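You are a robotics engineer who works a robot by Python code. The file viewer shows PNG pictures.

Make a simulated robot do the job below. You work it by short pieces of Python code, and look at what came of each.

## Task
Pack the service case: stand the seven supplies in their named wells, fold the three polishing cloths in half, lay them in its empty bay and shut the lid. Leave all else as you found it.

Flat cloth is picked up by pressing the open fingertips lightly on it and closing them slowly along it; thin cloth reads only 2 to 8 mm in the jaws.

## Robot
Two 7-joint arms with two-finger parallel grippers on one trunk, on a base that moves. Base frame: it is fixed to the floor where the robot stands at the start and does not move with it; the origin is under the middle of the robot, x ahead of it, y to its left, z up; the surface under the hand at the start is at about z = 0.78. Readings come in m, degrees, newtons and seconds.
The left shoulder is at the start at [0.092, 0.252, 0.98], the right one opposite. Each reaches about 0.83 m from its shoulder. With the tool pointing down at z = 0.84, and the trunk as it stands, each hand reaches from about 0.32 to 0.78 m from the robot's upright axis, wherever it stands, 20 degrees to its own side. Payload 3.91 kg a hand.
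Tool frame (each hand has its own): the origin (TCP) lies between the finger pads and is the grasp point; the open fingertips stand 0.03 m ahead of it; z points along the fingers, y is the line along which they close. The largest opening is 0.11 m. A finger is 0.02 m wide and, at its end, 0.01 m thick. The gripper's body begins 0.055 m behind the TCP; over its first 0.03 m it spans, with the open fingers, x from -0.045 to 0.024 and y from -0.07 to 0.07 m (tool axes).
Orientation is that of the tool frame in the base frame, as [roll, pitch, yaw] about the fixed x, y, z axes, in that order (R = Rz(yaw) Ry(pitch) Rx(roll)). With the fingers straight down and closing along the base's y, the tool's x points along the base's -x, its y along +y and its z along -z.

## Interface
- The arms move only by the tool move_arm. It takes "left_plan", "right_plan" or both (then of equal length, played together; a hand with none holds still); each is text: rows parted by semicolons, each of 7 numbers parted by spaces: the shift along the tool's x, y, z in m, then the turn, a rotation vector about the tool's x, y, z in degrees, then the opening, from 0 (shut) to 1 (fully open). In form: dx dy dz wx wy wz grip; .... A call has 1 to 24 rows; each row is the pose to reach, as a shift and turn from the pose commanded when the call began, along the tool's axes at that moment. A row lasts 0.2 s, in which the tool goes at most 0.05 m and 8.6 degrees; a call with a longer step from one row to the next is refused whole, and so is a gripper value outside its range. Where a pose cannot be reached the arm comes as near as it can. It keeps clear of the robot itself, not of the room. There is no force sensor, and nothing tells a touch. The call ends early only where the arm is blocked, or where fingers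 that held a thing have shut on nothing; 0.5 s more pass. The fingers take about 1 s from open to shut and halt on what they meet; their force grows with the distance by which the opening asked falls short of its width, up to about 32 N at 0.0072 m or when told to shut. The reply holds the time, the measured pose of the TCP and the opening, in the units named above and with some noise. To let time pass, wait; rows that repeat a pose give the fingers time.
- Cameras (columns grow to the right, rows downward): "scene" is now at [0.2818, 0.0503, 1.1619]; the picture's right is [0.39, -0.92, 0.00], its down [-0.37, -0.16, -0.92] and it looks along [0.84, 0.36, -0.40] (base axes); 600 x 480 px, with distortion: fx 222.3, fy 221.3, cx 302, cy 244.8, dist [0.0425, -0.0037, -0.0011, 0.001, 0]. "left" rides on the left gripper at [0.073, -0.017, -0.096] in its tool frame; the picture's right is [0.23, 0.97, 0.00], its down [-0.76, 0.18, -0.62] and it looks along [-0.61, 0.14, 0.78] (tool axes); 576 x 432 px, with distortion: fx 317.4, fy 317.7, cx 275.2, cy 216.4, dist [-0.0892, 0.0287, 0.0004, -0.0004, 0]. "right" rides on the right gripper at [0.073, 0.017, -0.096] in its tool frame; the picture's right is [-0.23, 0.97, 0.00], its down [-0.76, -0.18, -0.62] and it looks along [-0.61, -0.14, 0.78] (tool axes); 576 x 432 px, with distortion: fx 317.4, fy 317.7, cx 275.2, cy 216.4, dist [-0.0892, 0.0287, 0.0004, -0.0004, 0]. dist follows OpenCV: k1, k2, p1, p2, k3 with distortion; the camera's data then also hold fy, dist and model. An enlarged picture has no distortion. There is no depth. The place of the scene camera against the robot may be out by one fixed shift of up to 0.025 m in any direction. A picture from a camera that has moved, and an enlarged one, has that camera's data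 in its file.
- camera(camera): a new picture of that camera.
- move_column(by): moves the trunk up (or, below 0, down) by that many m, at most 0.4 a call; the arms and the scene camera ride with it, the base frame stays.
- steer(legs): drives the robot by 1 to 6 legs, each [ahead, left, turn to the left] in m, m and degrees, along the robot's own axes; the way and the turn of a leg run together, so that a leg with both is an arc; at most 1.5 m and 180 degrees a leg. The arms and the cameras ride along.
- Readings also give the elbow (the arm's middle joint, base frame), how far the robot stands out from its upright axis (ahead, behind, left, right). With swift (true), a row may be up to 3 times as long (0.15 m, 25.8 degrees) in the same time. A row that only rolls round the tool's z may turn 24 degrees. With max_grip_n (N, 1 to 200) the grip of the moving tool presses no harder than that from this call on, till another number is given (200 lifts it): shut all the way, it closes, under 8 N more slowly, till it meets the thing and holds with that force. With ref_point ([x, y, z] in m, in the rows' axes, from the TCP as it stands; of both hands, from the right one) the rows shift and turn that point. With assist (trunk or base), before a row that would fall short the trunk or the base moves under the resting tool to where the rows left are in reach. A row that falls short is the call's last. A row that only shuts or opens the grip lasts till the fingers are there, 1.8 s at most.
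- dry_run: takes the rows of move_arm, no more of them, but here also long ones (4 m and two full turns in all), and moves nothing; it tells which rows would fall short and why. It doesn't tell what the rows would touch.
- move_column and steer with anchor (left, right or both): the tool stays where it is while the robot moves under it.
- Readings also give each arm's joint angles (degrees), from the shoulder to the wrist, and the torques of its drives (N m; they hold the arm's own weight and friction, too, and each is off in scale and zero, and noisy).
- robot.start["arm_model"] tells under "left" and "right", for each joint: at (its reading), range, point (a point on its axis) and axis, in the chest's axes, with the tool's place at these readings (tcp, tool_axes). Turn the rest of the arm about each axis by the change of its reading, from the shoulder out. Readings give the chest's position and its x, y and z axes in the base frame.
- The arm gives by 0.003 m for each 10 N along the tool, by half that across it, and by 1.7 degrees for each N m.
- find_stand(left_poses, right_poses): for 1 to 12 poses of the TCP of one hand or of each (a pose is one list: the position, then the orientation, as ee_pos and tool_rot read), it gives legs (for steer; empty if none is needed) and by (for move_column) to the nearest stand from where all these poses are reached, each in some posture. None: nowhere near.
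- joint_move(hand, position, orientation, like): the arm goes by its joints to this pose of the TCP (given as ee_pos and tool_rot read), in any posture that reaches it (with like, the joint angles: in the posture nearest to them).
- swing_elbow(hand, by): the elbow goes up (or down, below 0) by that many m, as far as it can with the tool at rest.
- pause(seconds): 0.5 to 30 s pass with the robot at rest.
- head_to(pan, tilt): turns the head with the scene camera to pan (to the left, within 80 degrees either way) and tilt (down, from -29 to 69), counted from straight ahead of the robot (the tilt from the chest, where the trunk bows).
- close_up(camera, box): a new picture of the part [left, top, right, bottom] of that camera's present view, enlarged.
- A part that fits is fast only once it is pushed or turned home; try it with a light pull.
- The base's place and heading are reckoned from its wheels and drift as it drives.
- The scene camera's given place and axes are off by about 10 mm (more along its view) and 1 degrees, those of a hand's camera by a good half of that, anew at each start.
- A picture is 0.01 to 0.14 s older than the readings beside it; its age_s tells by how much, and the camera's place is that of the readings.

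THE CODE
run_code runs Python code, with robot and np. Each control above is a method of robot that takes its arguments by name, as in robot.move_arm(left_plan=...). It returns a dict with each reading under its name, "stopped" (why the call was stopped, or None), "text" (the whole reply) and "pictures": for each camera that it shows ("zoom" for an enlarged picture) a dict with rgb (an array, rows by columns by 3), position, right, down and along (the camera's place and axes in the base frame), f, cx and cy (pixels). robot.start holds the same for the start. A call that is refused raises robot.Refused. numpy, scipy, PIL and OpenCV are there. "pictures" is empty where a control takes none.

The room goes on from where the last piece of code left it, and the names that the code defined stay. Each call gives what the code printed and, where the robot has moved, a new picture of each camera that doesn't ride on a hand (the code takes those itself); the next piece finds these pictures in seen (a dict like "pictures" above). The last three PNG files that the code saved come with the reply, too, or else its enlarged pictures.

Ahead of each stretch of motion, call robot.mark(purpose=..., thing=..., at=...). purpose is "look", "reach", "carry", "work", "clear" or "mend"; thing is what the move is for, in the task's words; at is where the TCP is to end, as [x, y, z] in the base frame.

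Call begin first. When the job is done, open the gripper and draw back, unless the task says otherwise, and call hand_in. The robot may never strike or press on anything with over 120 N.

Request:
begin()

```text
The code runs in /workdir/runs/start0.
time: 0.0
left_ee_pos: [0.3838, 0.2621, 1.059]
left_tool_rot: [-179.9, 0.5, 179.9]
left_opening: 0.1101
left_joint angles: [23.6, 132.9, 46.6, 114.8, 138.6, -92.5, 49.1]
left_joint torques: [8.54, 7.17, 5.28, -5.2, 0.03, -0.02, 0.02]
left_elbow: [0.1678, 0.4809, 1.211]
right_ee_pos: [0.4951, -0.0136, 1.1262]
right_tool_rot: [-180.0, -0.2, 179.7]
right_opening: 0.1101
right_joint angles: [165.1, 5.7, -87.2, 63.0, -57.0, 111.7, -115.0]
right_joint torques: [16.5, 2.88, 6.2, -3.03, 0.09, 0.08, 0.03]
right_elbow: [0.3542, -0.2561, 1.1881]
trunk travel left (down, up): [-0.238, 0.276]
robot x, y, heading: [0.0031, -0.0, -0.1]
stands out: [0.55, 0.32, 0.56, 0.33]
chest position: [0.076, -0.0, 0.9918]
chest axes: [[0.8004, 0.0, -0.5994], [0.0, 1.0, 0.0], [0.5994, 0.0, 0.8004]]
head pan, tilt: [22.9, 23.6]
at 0 s; pictures: scene
```

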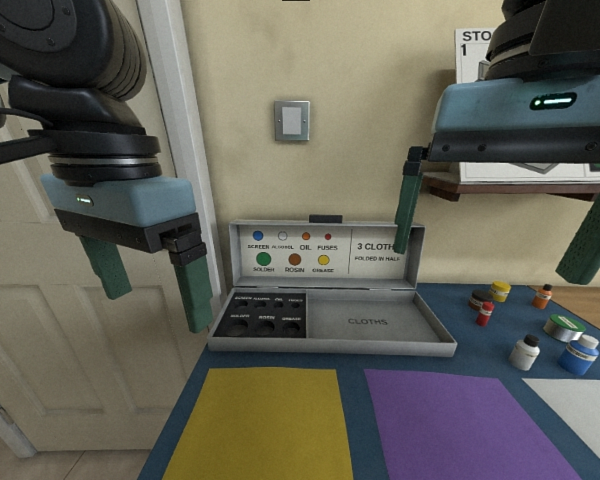

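```python
import json
s=robot.start
for k,v in s.items():
    if k not in('pictures','text'): print(k, v)
for k,p in s['pictures'].items():
    print(k,{a:b for a,b in p.items() if a!='rgb'})
from PIL import Image
def save(p,name):
    Image.fromarray(p['rgb']).save(name)
for c in ['left','right']:
    r=robot.camera(camera=c)
    p=r['pictures'][c]; save(p,c+'.png')
    print(c,{a:b for a,b in p.items() if a!='rgb'})
print([m for m in dir(robot) if not m.startswith('_')])
```

```text
stopped None
time 0.0
left_ee_pos [0.3838, 0.2621, 1.059]
left_tool_rot [-179.9, 0.5, 179.9]
left_opening 0.1101
left_joint angles [23.6, 132.9, 46.6, 114.8, 138.6, -92.5, 49.1]
left_joint torques [8.54, 7.17, 5.28, -5.2, 0.03, -0.02, 0.02]
left_elbow [0.1678, 0.4809, 1.211]
right_ee_pos [0.4951, -0.0136, 1.1262]
right_tool_rot [-180.0, -0.2, 179.7]
right_opening 0.1101
right_joint angles [165.1, 5.7, -87.2, 63.0, -57.0, 111.7, -115.0]
right_joint torques [16.5, 2.88, 6.2, -3.03, 0.09, 0.08, 0.03]
right_elbow [0.3542, -0.2561, 1.1881]
trunk travel left (down, up) [-0.238, 0.276]
robot x, y, heading [0.0031, -0.0, -0.1]
stands out [0.55, 0.32, 0.56, 0.33]
chest position [0.076, -0.0, 0.9918]
chest axes [[0.8004, 0.0, -0.5994], [0.0, 1.0, 0.0], [0.5994, 0.0, 0.8004]]
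head pan, tilt [22.9, 23.6]
arm_model {'left': {'at': [23.58, 132.9, 46.63, 114.78, 138.61, -92.51, 49.11], 'range': [[-66.0, 170.0], [-23.0, 147.0], [-147.0, 147.0], [2.0, 144.0], [-164.0, 164.0], [-115.0, 115.0], [-172.0, 172.0]], 'point': [[0.02, 0.182, 0.0], [0.02, 0.252, 0.0], [-0.0072, 0.3251, 0.0623], [-0.0581, 0.4809, 0.2305], [-0.0119, 0.4203, 0.2995], [0.0909, 0.2623, 0.3895], [0.1242, 0.2623, 0.3458]], 'axis': [[0.0, -1.0, 0.0], [0.9165, 0.0, 0.4], [0.2723, -0.7325, -0.6239], [0.8674, 0.4675, -0.1703], [-0.4923, 0.7563, -0.431], [-0.6027, -0.6534, -0.4581], [-0.6059, 0.0011, 0.7956]], 'slides': [False, False, False, False, False, False, False], 'tcp': [0.206, 0.2621, 0.2384], 'tool_axes': [[-0.7956, 0.0017, -0.6059], [0.002, 1.0, 0.0002], [0.6059, -0.0011, -0.7956]]}, 'right': {'at': [165.06, 5.75, -87.19, 63.05, -57.05, 111.68, -114.96], 'range': [[-66.0, 170.0], [-23.0, 147.0], [-147.0, 147.0], [2.0, 144.0], [-164.0, 164.0], [-115.0, 115.0], [-172.0, 172.0]], 'point': [[0.02, -0.182, 0.0], [0.02, -0.252, 0.0], [0.0456, -0.262, 0.096], [0.1047, -0.2555, 0.3232], [0.1214, -0.1891, 0.3999], [0.1416, -0.0135, 0.5112], [0.1745, -0.0135, 0.4671]], 'axis': [[0.0, -1.0, 0.0], [0.9662, 0.0, -0.2577], [0.2564, -0.1002, 0.9614], [-0.9663, -0.0488, 0.2527], [0.097, 0.8404, 0.5332], [-0.7256, 0.4264, -0.5401], [0.5972, 0.0003, -0.8021]], 'slides': [False, False, False, False, False, False, False], 'tcp': [0.2551, -0.0135, 0.3588], 'tool_axes': [[-0.8021, 0.0049, -0.5972], [0.0037, 1.0, 0.0032], [0.5972, 0.0003, -0.8021]]}}
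scene {'position': array([0.2818, 0.0503, 1.1619]), 'right': array([ 0.3894, -0.9211,  0.    ]), 'down': array([-0.3694, -0.1562, -0.9161]), 'along': array([ 0.8438,  0.3567, -0.401 ]), 'f': 222.3, 'cx': 302.0, 'cy': 244.8, 'fy': 221.3, 'dist': array([ 0.0425, -0.0037, -0.0011,  0.001 ,  0.    ]), 'model': 'radial', 'age_s': 0.023}
right {'position': array([0.4246, 0.0039, 1.2226]), 'right': array([ 2.315e-01,  9.728e-01, -8.000e-04]), 'down': array([ 0.763 , -0.1811,  0.6206]), 'along': array([ 0.6035, -0.1443, -0.7842]), 'f': 317.4, 'cx': 275.2, 'cy': 216.4, 'fy': 317.7, 'dist': array([-0.0892,  0.0287,  0.0004, -0.0004,  0.    ]), 'model': 'radial', 'age_s': 0.021}
left {'position': array([0.3106, 0.2447, 1.1542]), 'right': array([-0.226 ,  0.9741, -0.0027]), 'down': array([0.7573, 0.1774, 0.6285]), 'along': array([ 0.6127,  0.14  , -0.7778]), 'f': 317.4, 'cx': 275.2, 'cy': 216.4, 'fy': 317.7, 'dist': array([-0.0892,  0.0287,  0.0004, -0.0004,  0.    ]), 'model': 'radial', 'age_s': 0.028}
left {'position': array([0.3106, 0.2447, 1.1542]), 'right': array([-0.226 ,  0.9741, -0.0027]), 'down': array([0.7573, 0.1774, 0.6285]), 'along': array([ 0.6127,  0.14  , -0.7778]), 'f': 317.4, 'cx': 275.2, 'cy': 216.4, 'fy': 317.7, 'dist': array([-0.0892,  0.0287,  0.0004, -0.0004,  0.    ]), 'model': 'radial', 'age_s': 0.028}
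right {'position': array([0.4246, 0.0039, 1.2226]), 'right': array([ 2.315e-01,  9.728e-01, -8.000e-04]), 'down': array([ 0.763 , -0.1811,  0.6206]), 'along': array([ 0.6035, -0.1443, -0.7842]), 'f': 317.4, 'cx': 275.2, 'cy': 216.4, 'fy': 317.7, 'dist': array([-0.0892,  0.0287,  0.0004, -0.0004,  0.    ]), 'model': 'radial', 'age_s': 0.021}
['Refused', 'start']
at 0 s; pictures: left.png, right.png
```

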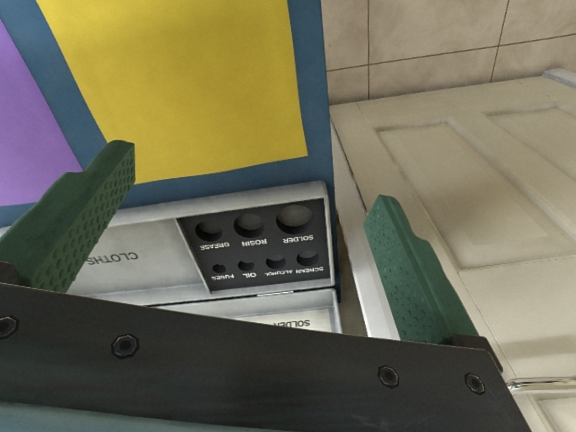

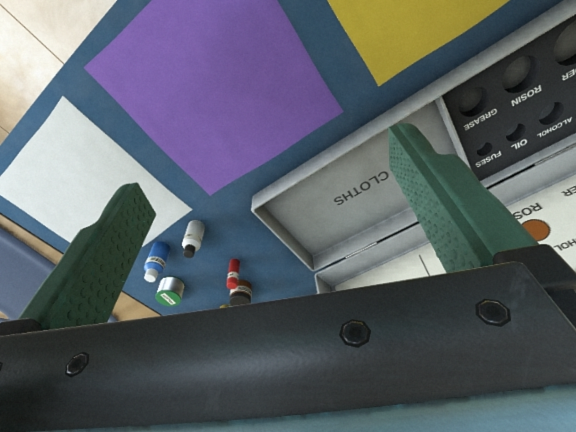

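```python
import cv2
from scipy.spatial.transform import Rotation as Rot
np.set_printoptions(precision=4,suppress=True)
def ray(p,u,v):
    fy=p.get('fy',p['f'])
    if p.get('dist') is not None:
        K=np.array([[p['f'],0,p['cx']],[0,fy,p['cy']],[0,0,1.]])
        xy=cv2.undistortPointsIter(np.array([[[u,v]]],float),K,np.array(p['dist'],float),None,None,(3,50,1e-9))[0,0]
    else: xy=[(u-p['cx'])/p['f'],(v-p['cy'])/fy]
    d=xy[0]*np.array(p['right'])+xy[1]*np.array(p['down'])+np.array(p['along'])
    return np.array(p['position']),d/np.linalg.norm(d)
def hit(p,u,v,z):
    o,d=ray(p,u,v); return o+d*(z-o[2])/d[2]
def proj(p,X):
    X=np.array(X,float)-np.array(p['position'])
    c=np.array([X@p['right'],X@p['down'],X@p['along']])
    fy=p.get('fy',p['f'])
    K=np.array([[p['f'],0,p['cx']],[0,fy,p['cy']],[0,0,1.]])
    d=np.array(p['dist'],float) if p.get('dist') is not None else np.zeros(5)
    return cv2.projectPoints(c.reshape(1,3),np.zeros(3),np.zeros(3),K,d)[0][0,0]
def tri(*obs):
    A=np.zeros((3,3));b=np.zeros(3);R=[]
    for p,u,v in obs:
        o,d=ray(p,u,v);M=np.eye(3)-np.outer(d,d);A+=M;b+=M@o;R.append((o,M))
    X=np.linalg.solve(A,b)
    return X,[round(float(np.linalg.norm(M@(X-o))),4) for o,M in R]
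def zoom(cam,box,name=None):
    r=robot.close_up(camera=cam,box=box); p=r['pictures']['zoom']
    if name: save(p,name)
    return p
def cam(c,name=None):
    p=robot.camera(camera=c)['pictures'][c]
    if name: save(p,name)
    return p
S0=cam('scene');L0=cam('left');R0=cam('right')
z1=zoom('scene',[200,205,330,360],'z1.png')
z2=zoom('scene',[455,265,600,385],'z2.png')
z3=zoom('scene',[300,205,470,365],'z3.png')
print({a:b for a,b in z1.items() if a!='rgb'},z1['rgb'].shape)
for n,uv in dict(yfl=(209,368),yfr=(336,370),pfl=(364,369),pfr=(499,378),wfl=(522,379),caseL=(210,351),caseR=(452,357)).items():
    print(n,hit(S0,*uv,0.78))
```

```text
{'position': array([0.2818, 0.0503, 1.1619]), 'right': array([ 0.3894, -0.9211,  0.    ]), 'down': array([-0.3694, -0.1562, -0.9161]), 'along': array([ 0.8438,  0.3567, -0.401 ]), 'f': 689.0, 'cx': 413.4, 'cy': 123.5, 'age_s': 0.023} (479, 600, 3)
yfl [0.4853 0.3254 0.78  ]
yfr [0.5729 0.1049 0.78  ]
pfl [0.5957 0.0577 0.78  ]
pfr [ 0.6757 -0.1615  0.78  ]
wfl [ 0.69   -0.1968  0.78  ]
caseL [0.515  0.3517 0.78  ]
caseR [ 0.6918 -0.095   0.78  ]
at 0 s; pictures: z1.png, z2.png, z3.png
```

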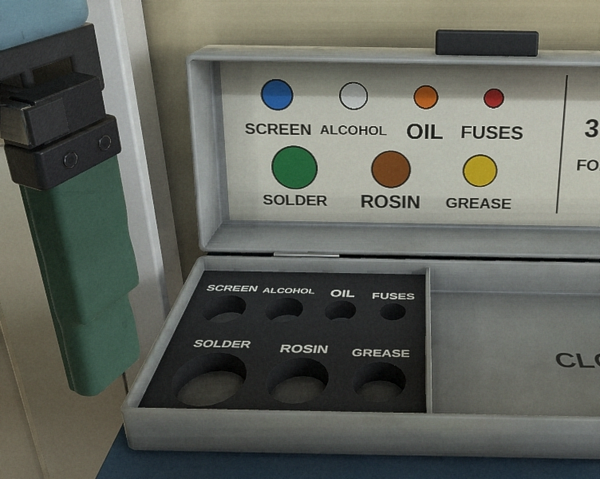

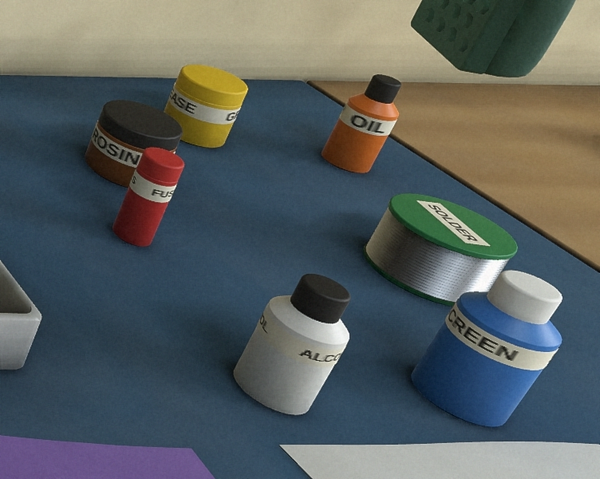

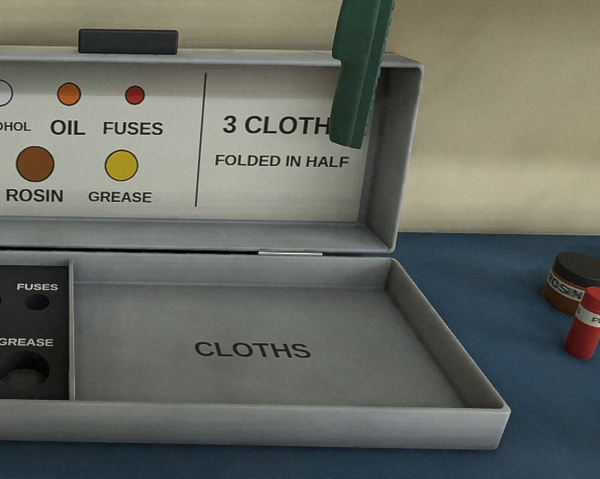

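```python
robot.mark(purpose="look",thing="the cloths and supplies on the table",at=[0.4951,-0.0136,1.1262])
r=robot.head_to(pan=5,tilt=52)
print(r['text'])
S1=cam('scene','s1.png')
print({a:b for a,b in S1.items() if a!='rgb'})
```

```text
time: 1.3
left_ee_pos: [0.3838, 0.2621, 1.059]
left_tool_rot: [-179.9, 0.5, 179.9]
left_opening: 0.1101
left_joint angles: [23.6, 132.9, 46.6, 114.8, 138.6, -92.5, 49.1]
left_joint torques: [8.44, 7.08, 5.48, -5.46, 0.07, 0.03, 0.01]
left_elbow: [0.1678, 0.4809, 1.211]
right_ee_pos: [0.4951, -0.0136, 1.1262]
right_tool_rot: [-180.0, -0.2, 179.7]
right_opening: 0.1101
right_joint angles: [165.1, 5.7, -87.2, 63.0, -57.0, 111.7, -115.0]
right_joint torques: [16.35, 3.19, 5.95, -3.25, 0.06, 0.06, 0.01]
right_elbow: [0.3528, -0.2561, 1.1881]
trunk travel left (down, up): [-0.238, 0.276]
robot x, y, heading: [0.0031, -0.0, -0.1]
stands out: [0.55, 0.32, 0.56, 0.33]
chest position: [0.076, -0.0, 0.9918]
chest axes: [[0.8004, 0.0, -0.5994], [0.0, 1.0, 0.0], [0.5994, 0.0, 0.8004]]
head pan, tilt: [5.0, 51.9]
{'position': array([0.2623, 0.0087, 1.1041]), 'right': array([ 0.0871, -0.9962,  0.    ]), 'down': array([-0.7845, -0.0685, -0.6164]), 'along': array([ 0.614 ,  0.0537, -0.7875]), 'f': 222.3, 'cx': 302.0, 'cy': 244.8, 'fy': 221.3, 'dist': array([ 0.0425, -0.0037, -0.0011,  0.001 ,  0.    ]), 'model': 'radial', 'age_s': 0.049}
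at 1 s; pictures: scene, s1.png
```

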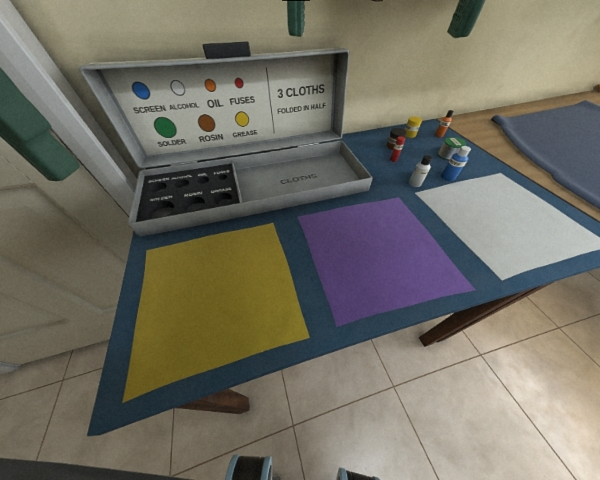

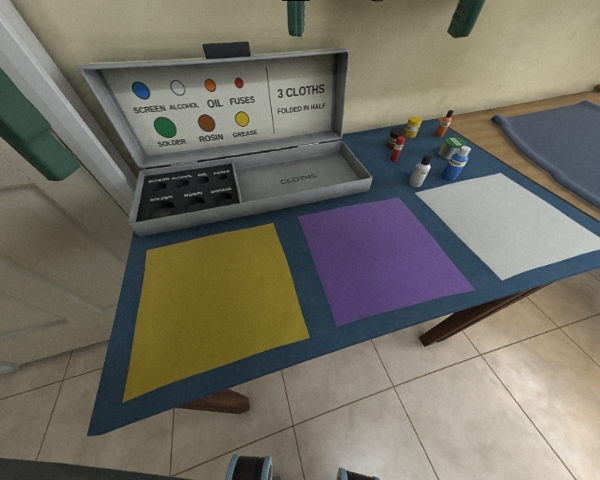

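```python
def big(p,name,k=2):
    im=cv2.resize(p['rgb'],None,fx=k,fy=k,interpolation=cv2.INTER_CUBIC); Image.fromarray(im).save(name)
big(S1,'a.png');big(L0,'b.png');big(R0,'c.png')
for n,uv in dict(yfl=(146,250),yfr=(274,223),ynr=(309,338),ynl=(124,402),pfl=(298,217),pfr=(399,197),pnr=(474,290),pnl=(337,326),wfl=(415,193),wfr=(500,173),wnl=(502,280),tnl=(88,435),t2=(599,268)).items():
    print(n,hit(S1,*uv,0.78))
```

```text
yfl [0.4787 0.3074 0.78  ]
yfr [0.5656 0.0916 0.78  ]
ynr [0.3517 0.0069 0.78  ]
ynl [0.2647 0.2166 0.78  ]
pfl [0.5867 0.0453 0.78  ]
pfr [ 0.6669 -0.1699  0.78  ]
pnr [ 0.4484 -0.2443  0.78  ]
pnl [ 0.3716 -0.032   0.78  ]
wfl [ 0.6833 -0.207   0.78  ]
wfr [ 0.7711 -0.4168  0.78  ]
wnl [ 0.4709 -0.2939  0.78  ]
tnl [0.2352 0.2371 0.78  ]
t2 [ 0.5083 -0.4517  0.78  ]
at 1 s; pictures: a.png, b.png, c.png
```

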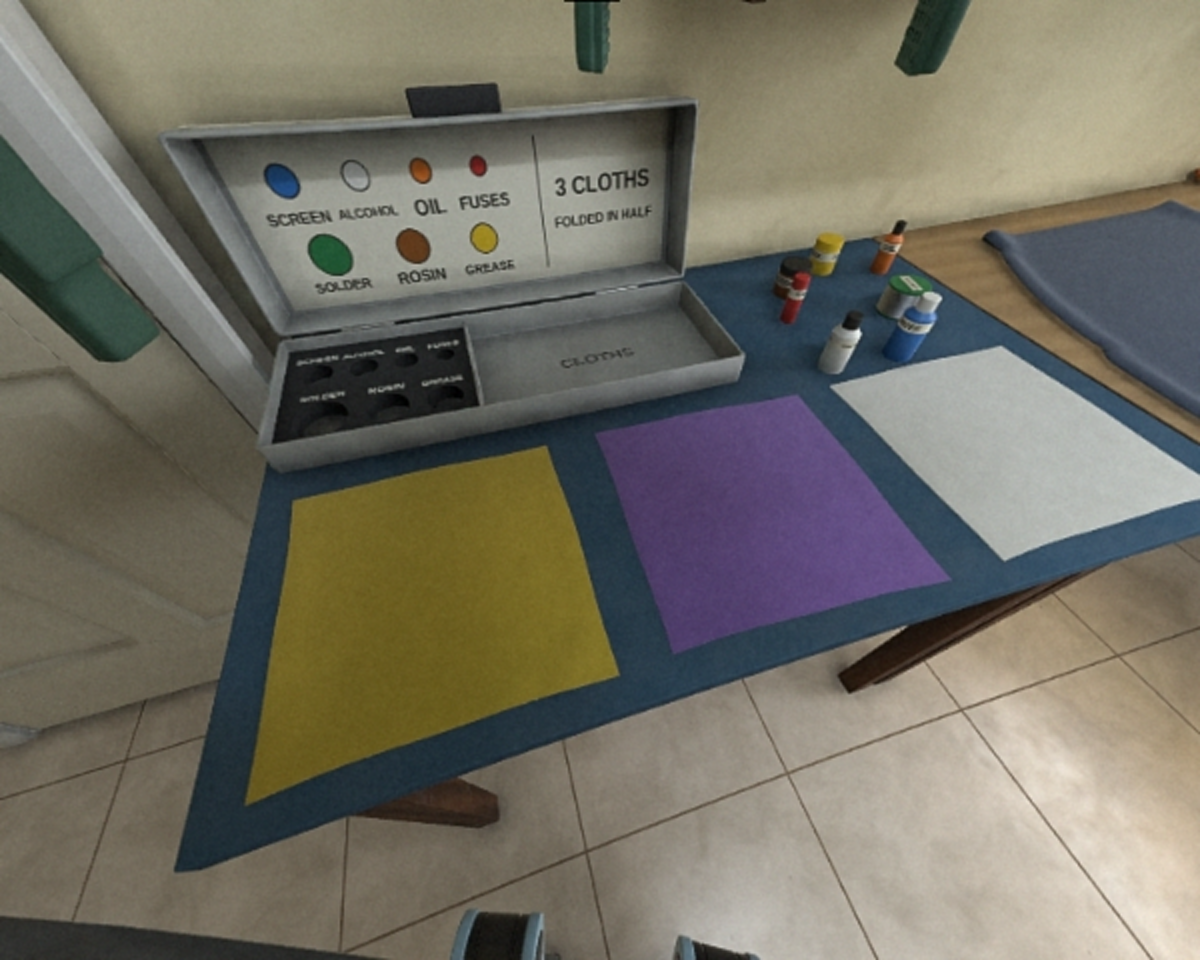

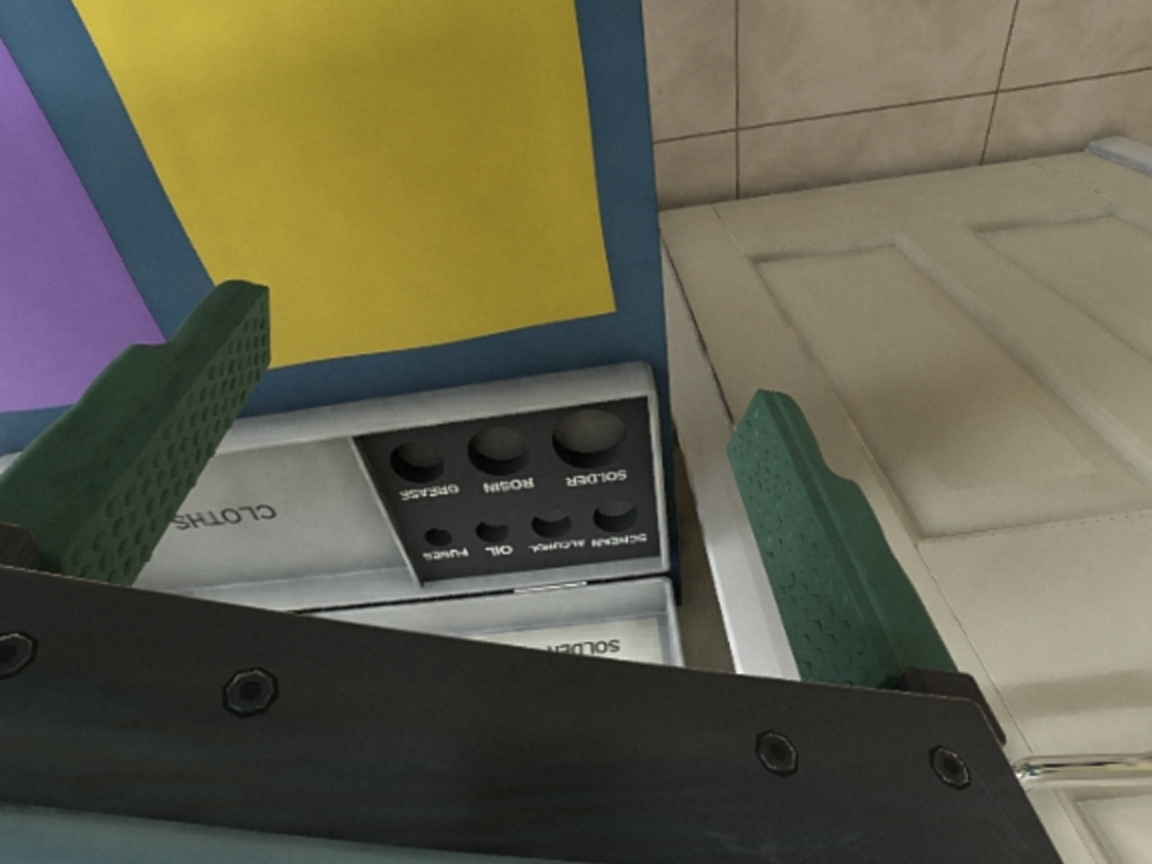

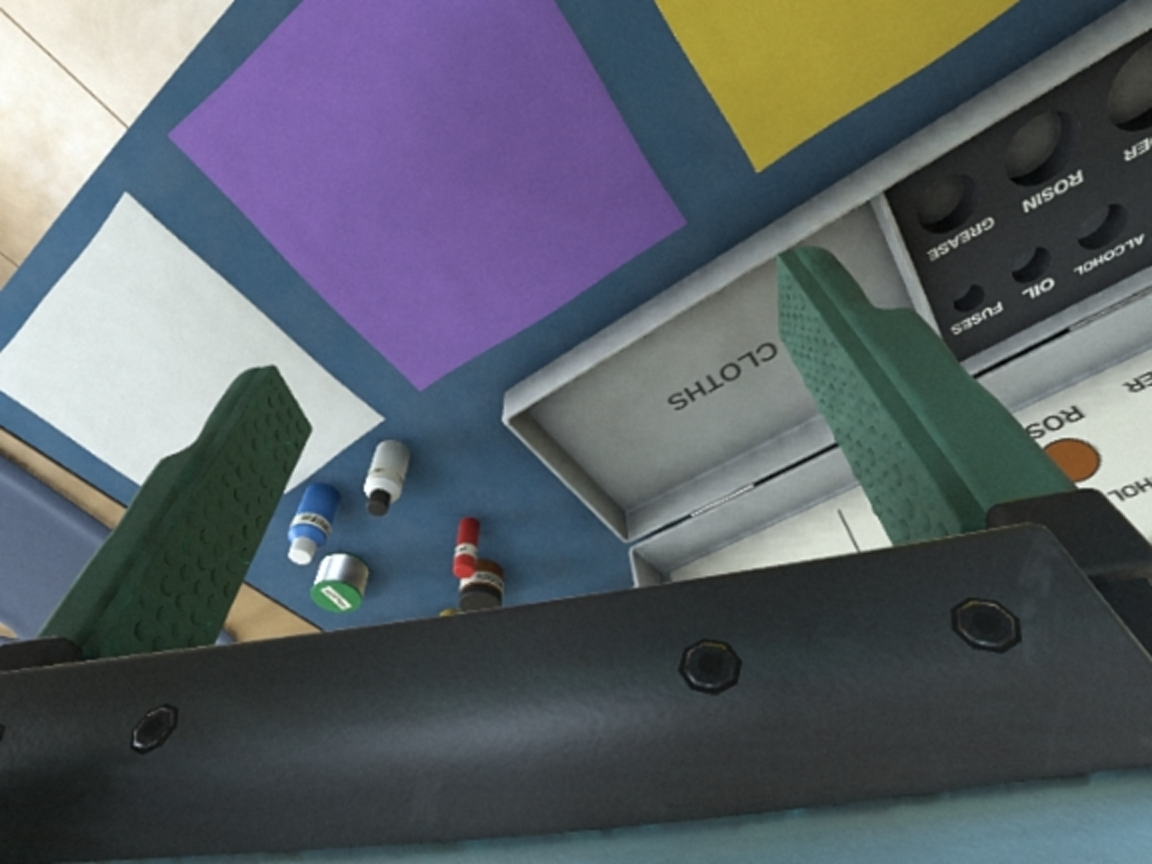

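```python
h=lambda u,v:((u-0.5)/2,(v-0.5)/2)
P=dict(
yfl=[(S0,209,368),(S1,*h(292,500)),(L0,*h(616,312))],
yfr=[(S0,336,370),(S1,*h(548,446)),(R0,*h(757,174))],
pfl=[(S0,364,369),(S1,*h(595,434)),(R0,*h(687,223))],
pfr=[(S0,499,378),(S1,*h(799,395)),(R0,*h(422,391))],
pnr=[(S1,*h(951,580)),(R0,*h(167,135))],
wfl=[(S0,522,379),(S1,*h(830,386)),(R0,*h(385,419))],
wnl=[(S1,*h(1005,560)),(R0,*h(126,191))],
grease=[(S1,*h(440,394)),(L0,*h(418,460)),(R0,*h(944,201))],
rosin=[(S1,*h(389,403)),(L0,*h(498,450)),(R0,*h(1038,148))],
fuses=[(S1,*h(444,353)),(L0,*h(438,537)),(R0,*h(968,297))],
oil=[(S1,*h(406,360)),(L0,*h(493,531)),(R0,*h(1031,264))],
cfr=[(S1,*h(744,355)),(R0,*h(503,417))],
)
for n,o in P.items():
    print(n,*tri(*o), [hit(p,u,v,0.78)[:2] for p,u,v in o] if len(n)==3 and n!='oil' else '')
zz=zoom('scene',[125,130,255,234],'z1.png')
zz2=zoom('scene',[375,100,490,192],'z2.png')
zz3=zoom('left',[170,170,350,305],'z3.png')
```

```text
yfl [0.5015 0.3382 0.7542] [0.0059, 0.0053, 0.0065] [array([0.4853, 0.3254]), array([0.4792, 0.3082]), array([0.4956, 0.3306])]
yfr [0.5829 0.1063 0.7652] [0.0013, 0.01, 0.0091] [array([0.5729, 0.1049]), array([0.5662, 0.0922]), array([0.5779, 0.112 ])]
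pfl [0.6102 0.057  0.7598] [0.0019, 0.0078, 0.0066] [array([0.5957, 0.0577]), array([0.5873, 0.0469]), array([0.6019, 0.061 ])]
pfr [ 0.7257 -0.1927  0.7315] [0.004, 0.0039, 0.0004] [array([ 0.6757, -0.1615]), array([ 0.6661, -0.1703]), array([ 0.6955, -0.1733])]
pnr [ 0.4613 -0.2729  0.7587] [0.0081, 0.0081] [array([ 0.449 , -0.2464]), array([ 0.4577, -0.2689])]
wfl [ 0.752  -0.2394  0.7252] [0.0061, 0.0032, 0.0032] [array([ 0.69  , -0.1968]), array([ 0.6842, -0.2066]), array([ 0.716 , -0.2157])]
wnl [ 0.4883 -0.329   0.7541] [0.008, 0.008] [array([ 0.4714, -0.2945]), array([ 0.483 , -0.3195])]
grease [0.6144 0.2187 0.8095] [0.0129, 0.0103, 0.0092] 
rosin [0.5932 0.2706 0.8099] [0.0168, 0.0095, 0.0135] 
fuses [0.6912 0.2423 0.8083] [0.0175, 0.0119, 0.0125] 
oil [0.6747 0.2829 0.8079] [0.0189, 0.0118, 0.0139] 
cfr [ 0.7399 -0.117   0.7771] [0.0022, 0.0022] [array([ 0.7357, -0.1181]), array([ 0.738, -0.114])]
at 1 s; pictures: z1.png, z2.png, z3.png
```

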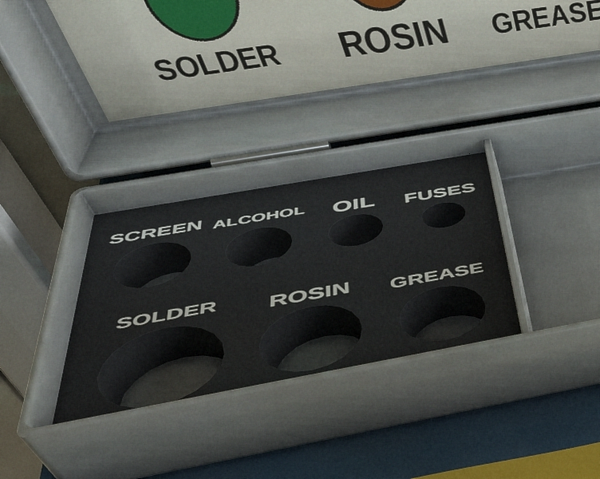

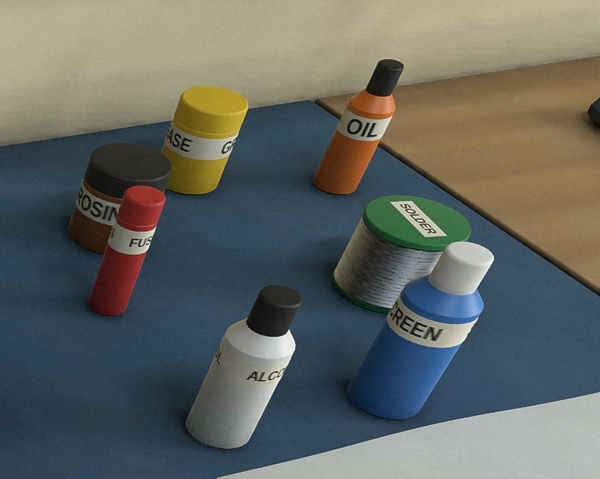

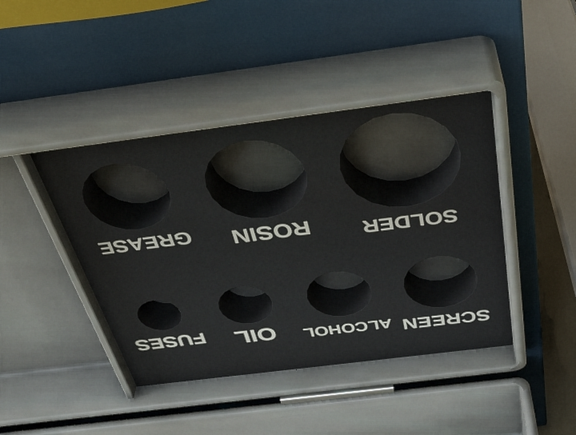

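```python
f1=zoom('right',[350,105,470,195],'z1.png')
f2=zoom('right',[70,165,190,255],'z2.png')
f3=zoom('right',[130,205,270,310],'z3.png')
def Rm(rpy): return Rot.from_euler('xyz',rpy,degrees=True).as_matrix()
Rr=Rm(s['right_tool_rot']);pr=np.array(s['right_ee_pos'])
for p in (f1,f2):
    for y in (-.055,.055):
        print([proj(p,pr+Rr@np.array([x,y,0.03])).round() for x in (-.01,.01)])
```

```text
[array([-809.,  489.]), array([-892.,  337.])]
[array([215., 290.]), array([217., 100.])]
[array([491., 209.]), array([407.,  56.])]
[array([1522.,    9.]), array([1524., -182.])]
at 1 s; pictures: z1.png, z2.png, z3.png
```

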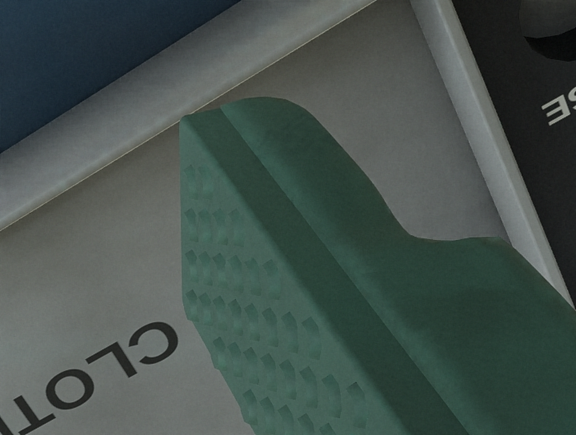

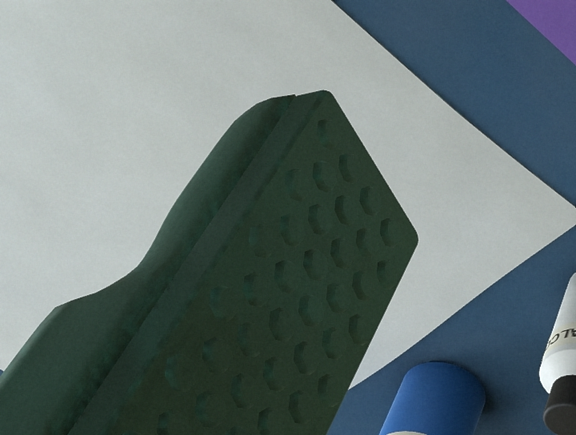

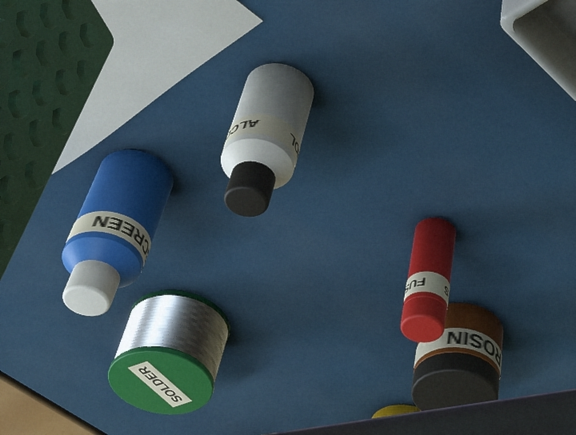

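```python
g1=zoom('left',[70,125,190,215],'z1.png')
g2=zoom('left',[330,180,450,270],'z2.png')
g3=zoom('scene',[280,110,420,222],'z3.png')
Rl=Rm(s['left_tool_rot']);pl=np.array(s['left_ee_pos'])
for p in (g1,g2):
    for y in (-.055,.055):
        print([proj(p,pl+Rl@np.array([x,y,0.03])).round() for x in (-.01,.01)])
```

```text
[array([410., 214.]), array([409.,  27.])]
[array([1429.,  412.]), array([1512.,  261.])]
[array([-819.,  -50.]), array([-820., -241.])]
[array([225., 153.]), array([310.,  -1.])]
at 1 s; pictures: z1.png, z2.png, z3.png
```

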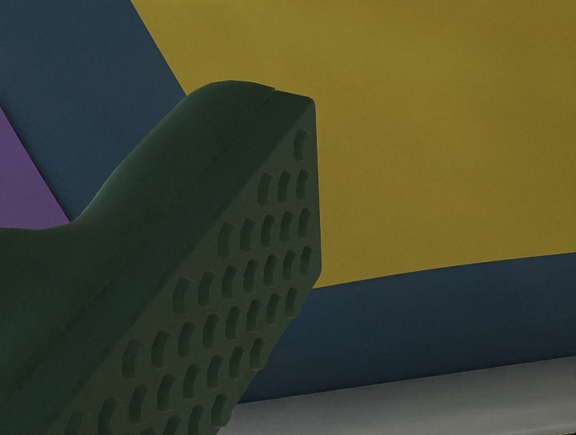

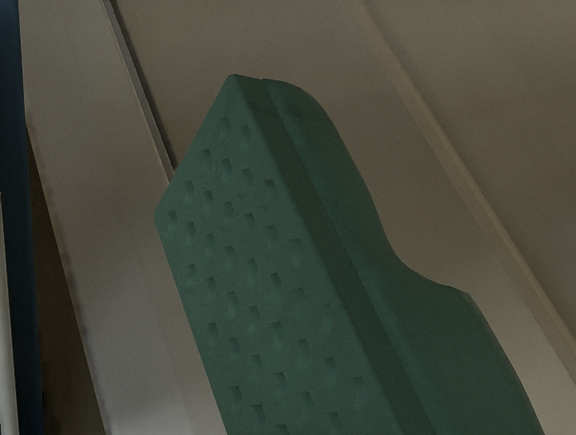

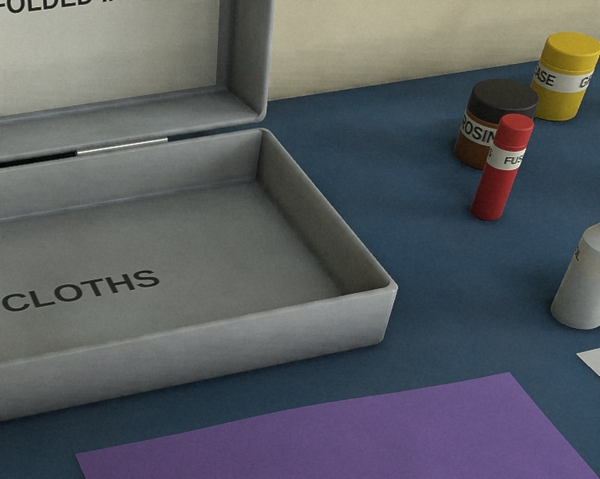

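```python
from scipy.optimize import least_squares
for p in (S0,S1,z1,z2,z3,zz,zz2,g3): p['cam']='scene'
for p in (L0,zz3,g1,g2): p['cam']='left'
for p in (R0,f1,f2,f3): p['cam']='right'
def axes(p):
    A=np.array([p['right'],p['down'],p['along']]).T
    U,_,Vt=np.linalg.svd(A); return U@Vt
def corr(p,C):
    c=C[p['cam']];A=axes(p);q=dict(p)
    q['position']=np.array(p['position'])+A@c[:3]+(c[6:9] if len(c)>6 else 0)
    A=A@Rot.from_rotvec(c[3:6]).as_matrix()
    q['right'],q['down'],q['along']=A.T
    return q
def nrm(p,u,v):
    o,d=ray(p,u,v);c=np.linalg.solve(np.array([p['right'],p['down'],p['along']]).T,d);return c[:2]/c[2]
OBS=dict(P)
OBS['pfl']=[(S0,364,369),(g3,76,454),(R0,*h(687,223))]
OBS['pfr']=[(S0,499,378),(g3,510,372),(R0,*h(422,391))]
OBS['wfl']=[(z2,279,444),(g3,576,352),(f3,263,21)]
OBS['grease']=[(z1,380,378),(zz,443,312),(zz3,127,196),(R0,*h(944,201))]
OBS['rosin']=[(z1,299,378),(zz,310,338),(zz3,256,178),(R0,*h(1038,148))]
OBS['solder']=[(z1,209,379),(zz,160,367),(zz3,400,159)]
OBS['fuses']=[(z1,393,312),(zz,444,215),(zz3,159,315),(R0,*h(968,297))]
OBS['oil']=[(z1,340,310),(zz,356,230),(zz3,245,304),(R0,*h(1031,264))]
OBS['alcohol']=[(z1,284,309),(zz,260,246),(zz3,338,293),(R0,*h(1102,226))]
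OBS['screen']=[(z1,224,308),(zz,154,265),(zz3,440,281)]
OBS['cfr']=[(z3,510,411),(g3,398,287),(f3,501,26)]
OBS['t_alc']=[(z2,325,288),(zz2,280,296),(f3,247,199)]
OBS['t_scr']=[(z2,532,287),(zz2,469,255),(f3,88,299)]
OBS['t_sol']=[(z2,454,223),(zz2,418,219),(f3,160,384)]
OBS['t_fus']=[(z2,163,158),(zz2,144,196),(f3,422,327)]
OBS['t_ros']=[(z2,141,119),(zz2,130,161)]
OBS['t_gre']=[(z2,213,79),(zz2,215,100)]
OBS['t_oil']=[(z2,386,80),(zz2,391,65)]
OBS['hingeL']=[(z1,339,255),(zz,329,146),(zz3,280,401),(R0,*h(1069,331))]
OBS['hingeR']=[(z3,259,252),(g3,77,154),(R0,*h(753,485))]
OBS['lidTL']=[(z1,188,55),(S1,*h(160,134))]
OBS['lidTR']=[(z3,423,63),(S1,*h(697,100))]
OBS['latchL']=[(z1,436,31),(S1,*h(406,89))]
OBS['latchR']=[(z1,538,32),(S1,*h(497,84))]
FING=[(f1,181,115,.01,.055,pr,Rr),(f1,184,308,-.01,.055,pr,Rr),(f2,328,89,.01,-.055,pr,Rr),(f2,419,241,-.01,-.055,pr,Rr),
(g1,315,97,.01,-.055,pl,Rl),(g1,322,276,-.01,-.055,pl,Rl),(g2,232,72,.01,.055,pl,Rl),(g2,153,216,-.01,.055,pl,Rl)]
table=['yfl','yfr','pfl','pfr','pnr','wfl','wnl'];wells=['solder','rosin','grease','screen','alcohol','oil','fuses']
names=list(OBS);N={n:[(p,nrm(p,u,v)) for p,u,v in OBS[n]] for n in names}
FN=[(p,nrm(p,u,v),x,y,t,R) for p,u,v,x,y,t,R in FING]
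def unpack(x):
    C=dict(scene=x[:9],left=x[9:15],right=x[15:21]);return C,x[21],x[22],x[23:26],x[26:29],x[29:32],x[32:].reshape(-1,3)
def res(x):
    C,zt,zw,dl,dr,fg,X=unpack(x);r=[];cache={}
    def e(p,n,Xp,sig):
        if id(p) not in cache:
            q=corr(p,C);cache[id(p)]=(q['position'],np.array([q['right'],q['down'],q['along']]))
        o,A=cache[id(p)];c=A@(Xp-o);return (c[:2]/c[2]-n)/sig
    for n,Xp in zip(names,X):
        for p,nn in N[n]:
            off={'scene':0,'left':dl,'right':dr}[p['cam']]
            r+=list(e(p,nn,Xp-off,1.5/p['f'] if p['f']>400 else 0.7/p['f']))
        if n in table:r.append((Xp[2]-zt)/.001)
        if n in wells:r.append((Xp[2]-zw)/.0003)
    for p,nn,a,b,t,R in FN:
        r+=list(e(p,nn,t+R@np.array([a+fg[0]*np.sign(a),b+fg[1]*np.sign(b),.03+fg[2]]),4/p['f']))
    r+=list(C['scene'][:3]/.007)+list(C['scene'][3:6]/.012)+list(C['scene'][6:]/.012)
    for k in('left','right'):r+=list(C[k][:3]/.004)+list(C[k][3:6]/.007)
    r+=list(dl/.002)+list(dr/.002)+list(fg/.0007)+[(zt-.78)/.01]
    return np.array(r)
x0=np.concatenate([np.zeros(21),[.78,.81],np.zeros(9)]+[tri(*OBS[n])[0] for n in names])
sol=least_squares(res,x0,x_scale=.01)
C,zt,zw,dl,dr,fg,X=unpack(sol.x)
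print(np.sqrt(np.mean(sol.fun**2)),C,zt,zw,dl,dr,fg)
W=dict(zip(names,X))
d=W['lidTL']-W['lidTR'];print(np.degrees(np.arctan2(-d[0],d[1])))
d=W['hingeL']-W['hingeR'];th=np.arctan2(-d[0],d[1]);print(np.degrees(th))
d=W['screen']-W['fuses'];print(np.degrees(np.arctan2(-d[0],d[1])))
Rt=Rot.from_euler('z',th).as_matrix()
for n in names:print(n,W[n],Rt.T@W[n])
```

```text
0.5529400297544547 {'scene': array([-0.003 , -0.0015, -0.0127, -0.0024, -0.0123, -0.0182,  0.0002,
        0.0037,  0.0189]), 'left': array([ 0.0069, -0.0057,  0.0004,  0.0071,  0.0088, -0.0043]), 'right': array([ 0.0062, -0.0032,  0.0056, -0.0009, -0.0052,  0.0049])} 0.7887363428134743 0.8104290597161797 [-0.0018  0.0003  0.0006] [ 0.0018 -0.0004 -0.0014] [-0.0002  0.0003 -0.0002]
22.865729445166068
23.051465958216472
23.24167989807285
yfl [0.4776 0.3363 0.789 ] [0.5711 0.1224 0.789 ]
yfr [0.5766 0.1111 0.7884] [ 0.574  -0.1235  0.7884]
pfl [0.5998 0.0621 0.7886] [ 0.5763 -0.1777  0.7886]
pfr [ 0.6887 -0.1656  0.7887] [ 0.5689 -0.422   0.7887]
pnr [ 0.4592 -0.2536  0.7889] [ 0.3232 -0.4132  0.7889]
wfl [ 0.7089 -0.2045  0.7888] [ 0.5723 -0.4657  0.7888]
wnl [ 0.4834 -0.3031  0.789 ] [ 0.3261 -0.4681  0.789 ]
grease [0.6152 0.2283 0.8104] [ 0.6554 -0.0308  0.8104]
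rosin [0.5914 0.2833 0.8104] [0.6551 0.0291 0.8104]
fuses [0.6899 0.2529 0.8104] [ 0.7338 -0.0374  0.8104]
oil [0.6725 0.2936 0.8104] [0.7338 0.0069 0.8104]
cfr [ 0.7122 -0.0994  0.8206] [ 0.6164 -0.3704  0.8206]
solder [0.5651 0.343  0.8104] [0.6543 0.0943 0.8104]
alcohol [0.6541 0.3368 0.8105] [0.7337 0.0538 0.8105]
screen [0.6342 0.3825 0.8104] [0.7333 0.1036 0.8104]
t_alc [ 0.7446 -0.2113  0.8574] [ 0.6024 -0.486   0.8574]
t_scr [ 0.78   -0.2978  0.8617] [ 0.6011 -0.5794  0.8617]
t_sol [ 0.8804 -0.3234  0.8271] [ 0.6835 -0.6423  0.8271]
t_fus [ 0.8465 -0.1736  0.8476] [ 0.7109 -0.4912  0.8476]
t_ros [ 0.9174 -0.1823  0.8314] [ 0.7728 -0.5269  0.8314]
t_gre [ 0.9948 -0.2408  0.8325] [ 0.821  -0.6111  0.8325]
t_oil [ 1.003 -0.331  0.852] [ 0.7933 -0.6973  0.852 ]
hingeL [0.7243 0.323  0.825 ] [0.793  0.0136 0.825 ]
hingeR [0.8243 0.088  0.8242] [ 0.793  -0.2417  0.8242]
lidTL [0.7027 0.4506 1.0031] [0.823  0.1395 1.0031]
lidTR [ 0.8992 -0.0154  1.0032] [ 0.8214 -0.3662  1.0032]
latchL [0.7999 0.2641 1.0229] [ 0.8395 -0.0702  1.0229]
latchR [0.8338 0.1847 1.0232] [ 0.8395 -0.1565  1.0232]
at 1 s; pictures: none, as the robot has not moved
```

```python
T=lambda X:Rt.T@np.array(X,float)
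B=lambda u,v,z:Rt@np.array([u,v,z],float)
c1=corr(S1,C);c0=corr(S0,C)
print('cam',T(c0['position']),T(c1['position']))
for n,uv,z in [('foot1',(249,402),0),('foot1b',(248,412),0),('foot2',(424,346),0),('tnl',(88,435),.785),('t2',(599,268),.785),('matfar',(343,135),.785),('matfarR',(446,117),.785),('wall',(560,97),.785),('wheel',(250,457),.15),('wheel',(357,470),.15)]:
    print(n,T(hit(c1,*uv,z)))
def hitu(p,a,b,u):
    o,d=ray(p,a,b);o=T(o);d=T(d);return o+d*(u-o[0])/d[0]
print(hitu(c0,425,173,.89),hitu(c0,431,193,.89))
big(S0,'a.png')
Image.fromarray(S0['rgb'][130:230,400:600]).resize((1200,600),Image.BICUBIC).save('b.png')
def toolR(yaw,tilt,side=0):
    # yaw in table frame; tilt: fingers lean ahead
    return Rt@Rot.from_euler('z',yaw,degrees=True).as_matrix()@Rot.from_euler('x',side,degrees=True).as_matrix()@Rot.from_euler('y',-tilt,degrees=True).as_matrix()@np.diag([-1.,1,-1])
def pose(p,R): return list(map(float,p))+list(map(float,Rot.from_matrix(R).as_euler('xyz',degrees=True)))
for tilt in (0,20,30):
    ps=[pose(B(.82,-.611,.825),toolR(0,tilt)),pose(B(.793,-.697,.835),toolR(0,tilt)),pose(B(.733,.104,.84),toolR(0,tilt)),pose(B(.733,.104,.89),toolR(0,tilt)),pose(B(.6,-.486,.84),toolR(0,tilt))]
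    print(tilt,robot.find_stand(right_poses=ps)['text'])
```

```text
cam [ 0.2696 -0.0577  1.1872] [ 0.241  -0.0865  1.1339]
foot1 [0.361  0.1035 0.    ]
foot1b [0.3301 0.1117 0.    ]
foot2 [ 0.3405 -0.7166  0.    ]
tnl [0.3042 0.1522 0.785 ]
t2 [ 0.302  -0.6455  0.785 ]
matfar [ 0.8883 -0.4182  0.785 ]
matfarR [ 0.8922 -0.7985  0.785 ]
wall [ 0.889  -1.2726  0.785 ]
wheel [0.206  0.0943 0.15  ]
wheel [ 0.0838 -0.2158  0.15  ]
[ 0.89   -0.3686  1.1249] [ 0.89   -0.3968  1.0735]
0 legs: [[0.225, -0.075, 0.0], [0.0, 0.0, 60.0]]
by: 0.1
20 legs: [[0.15, -0.075, 0.0], [0.0, 0.0, 60.0]]
by: 0.0
30 legs: [[0.15, -0.075, 0.0], [0.0, 0.0, 60.0]]
by: 0.0
at 1 s; pictures: scene, a.png, b.png
```

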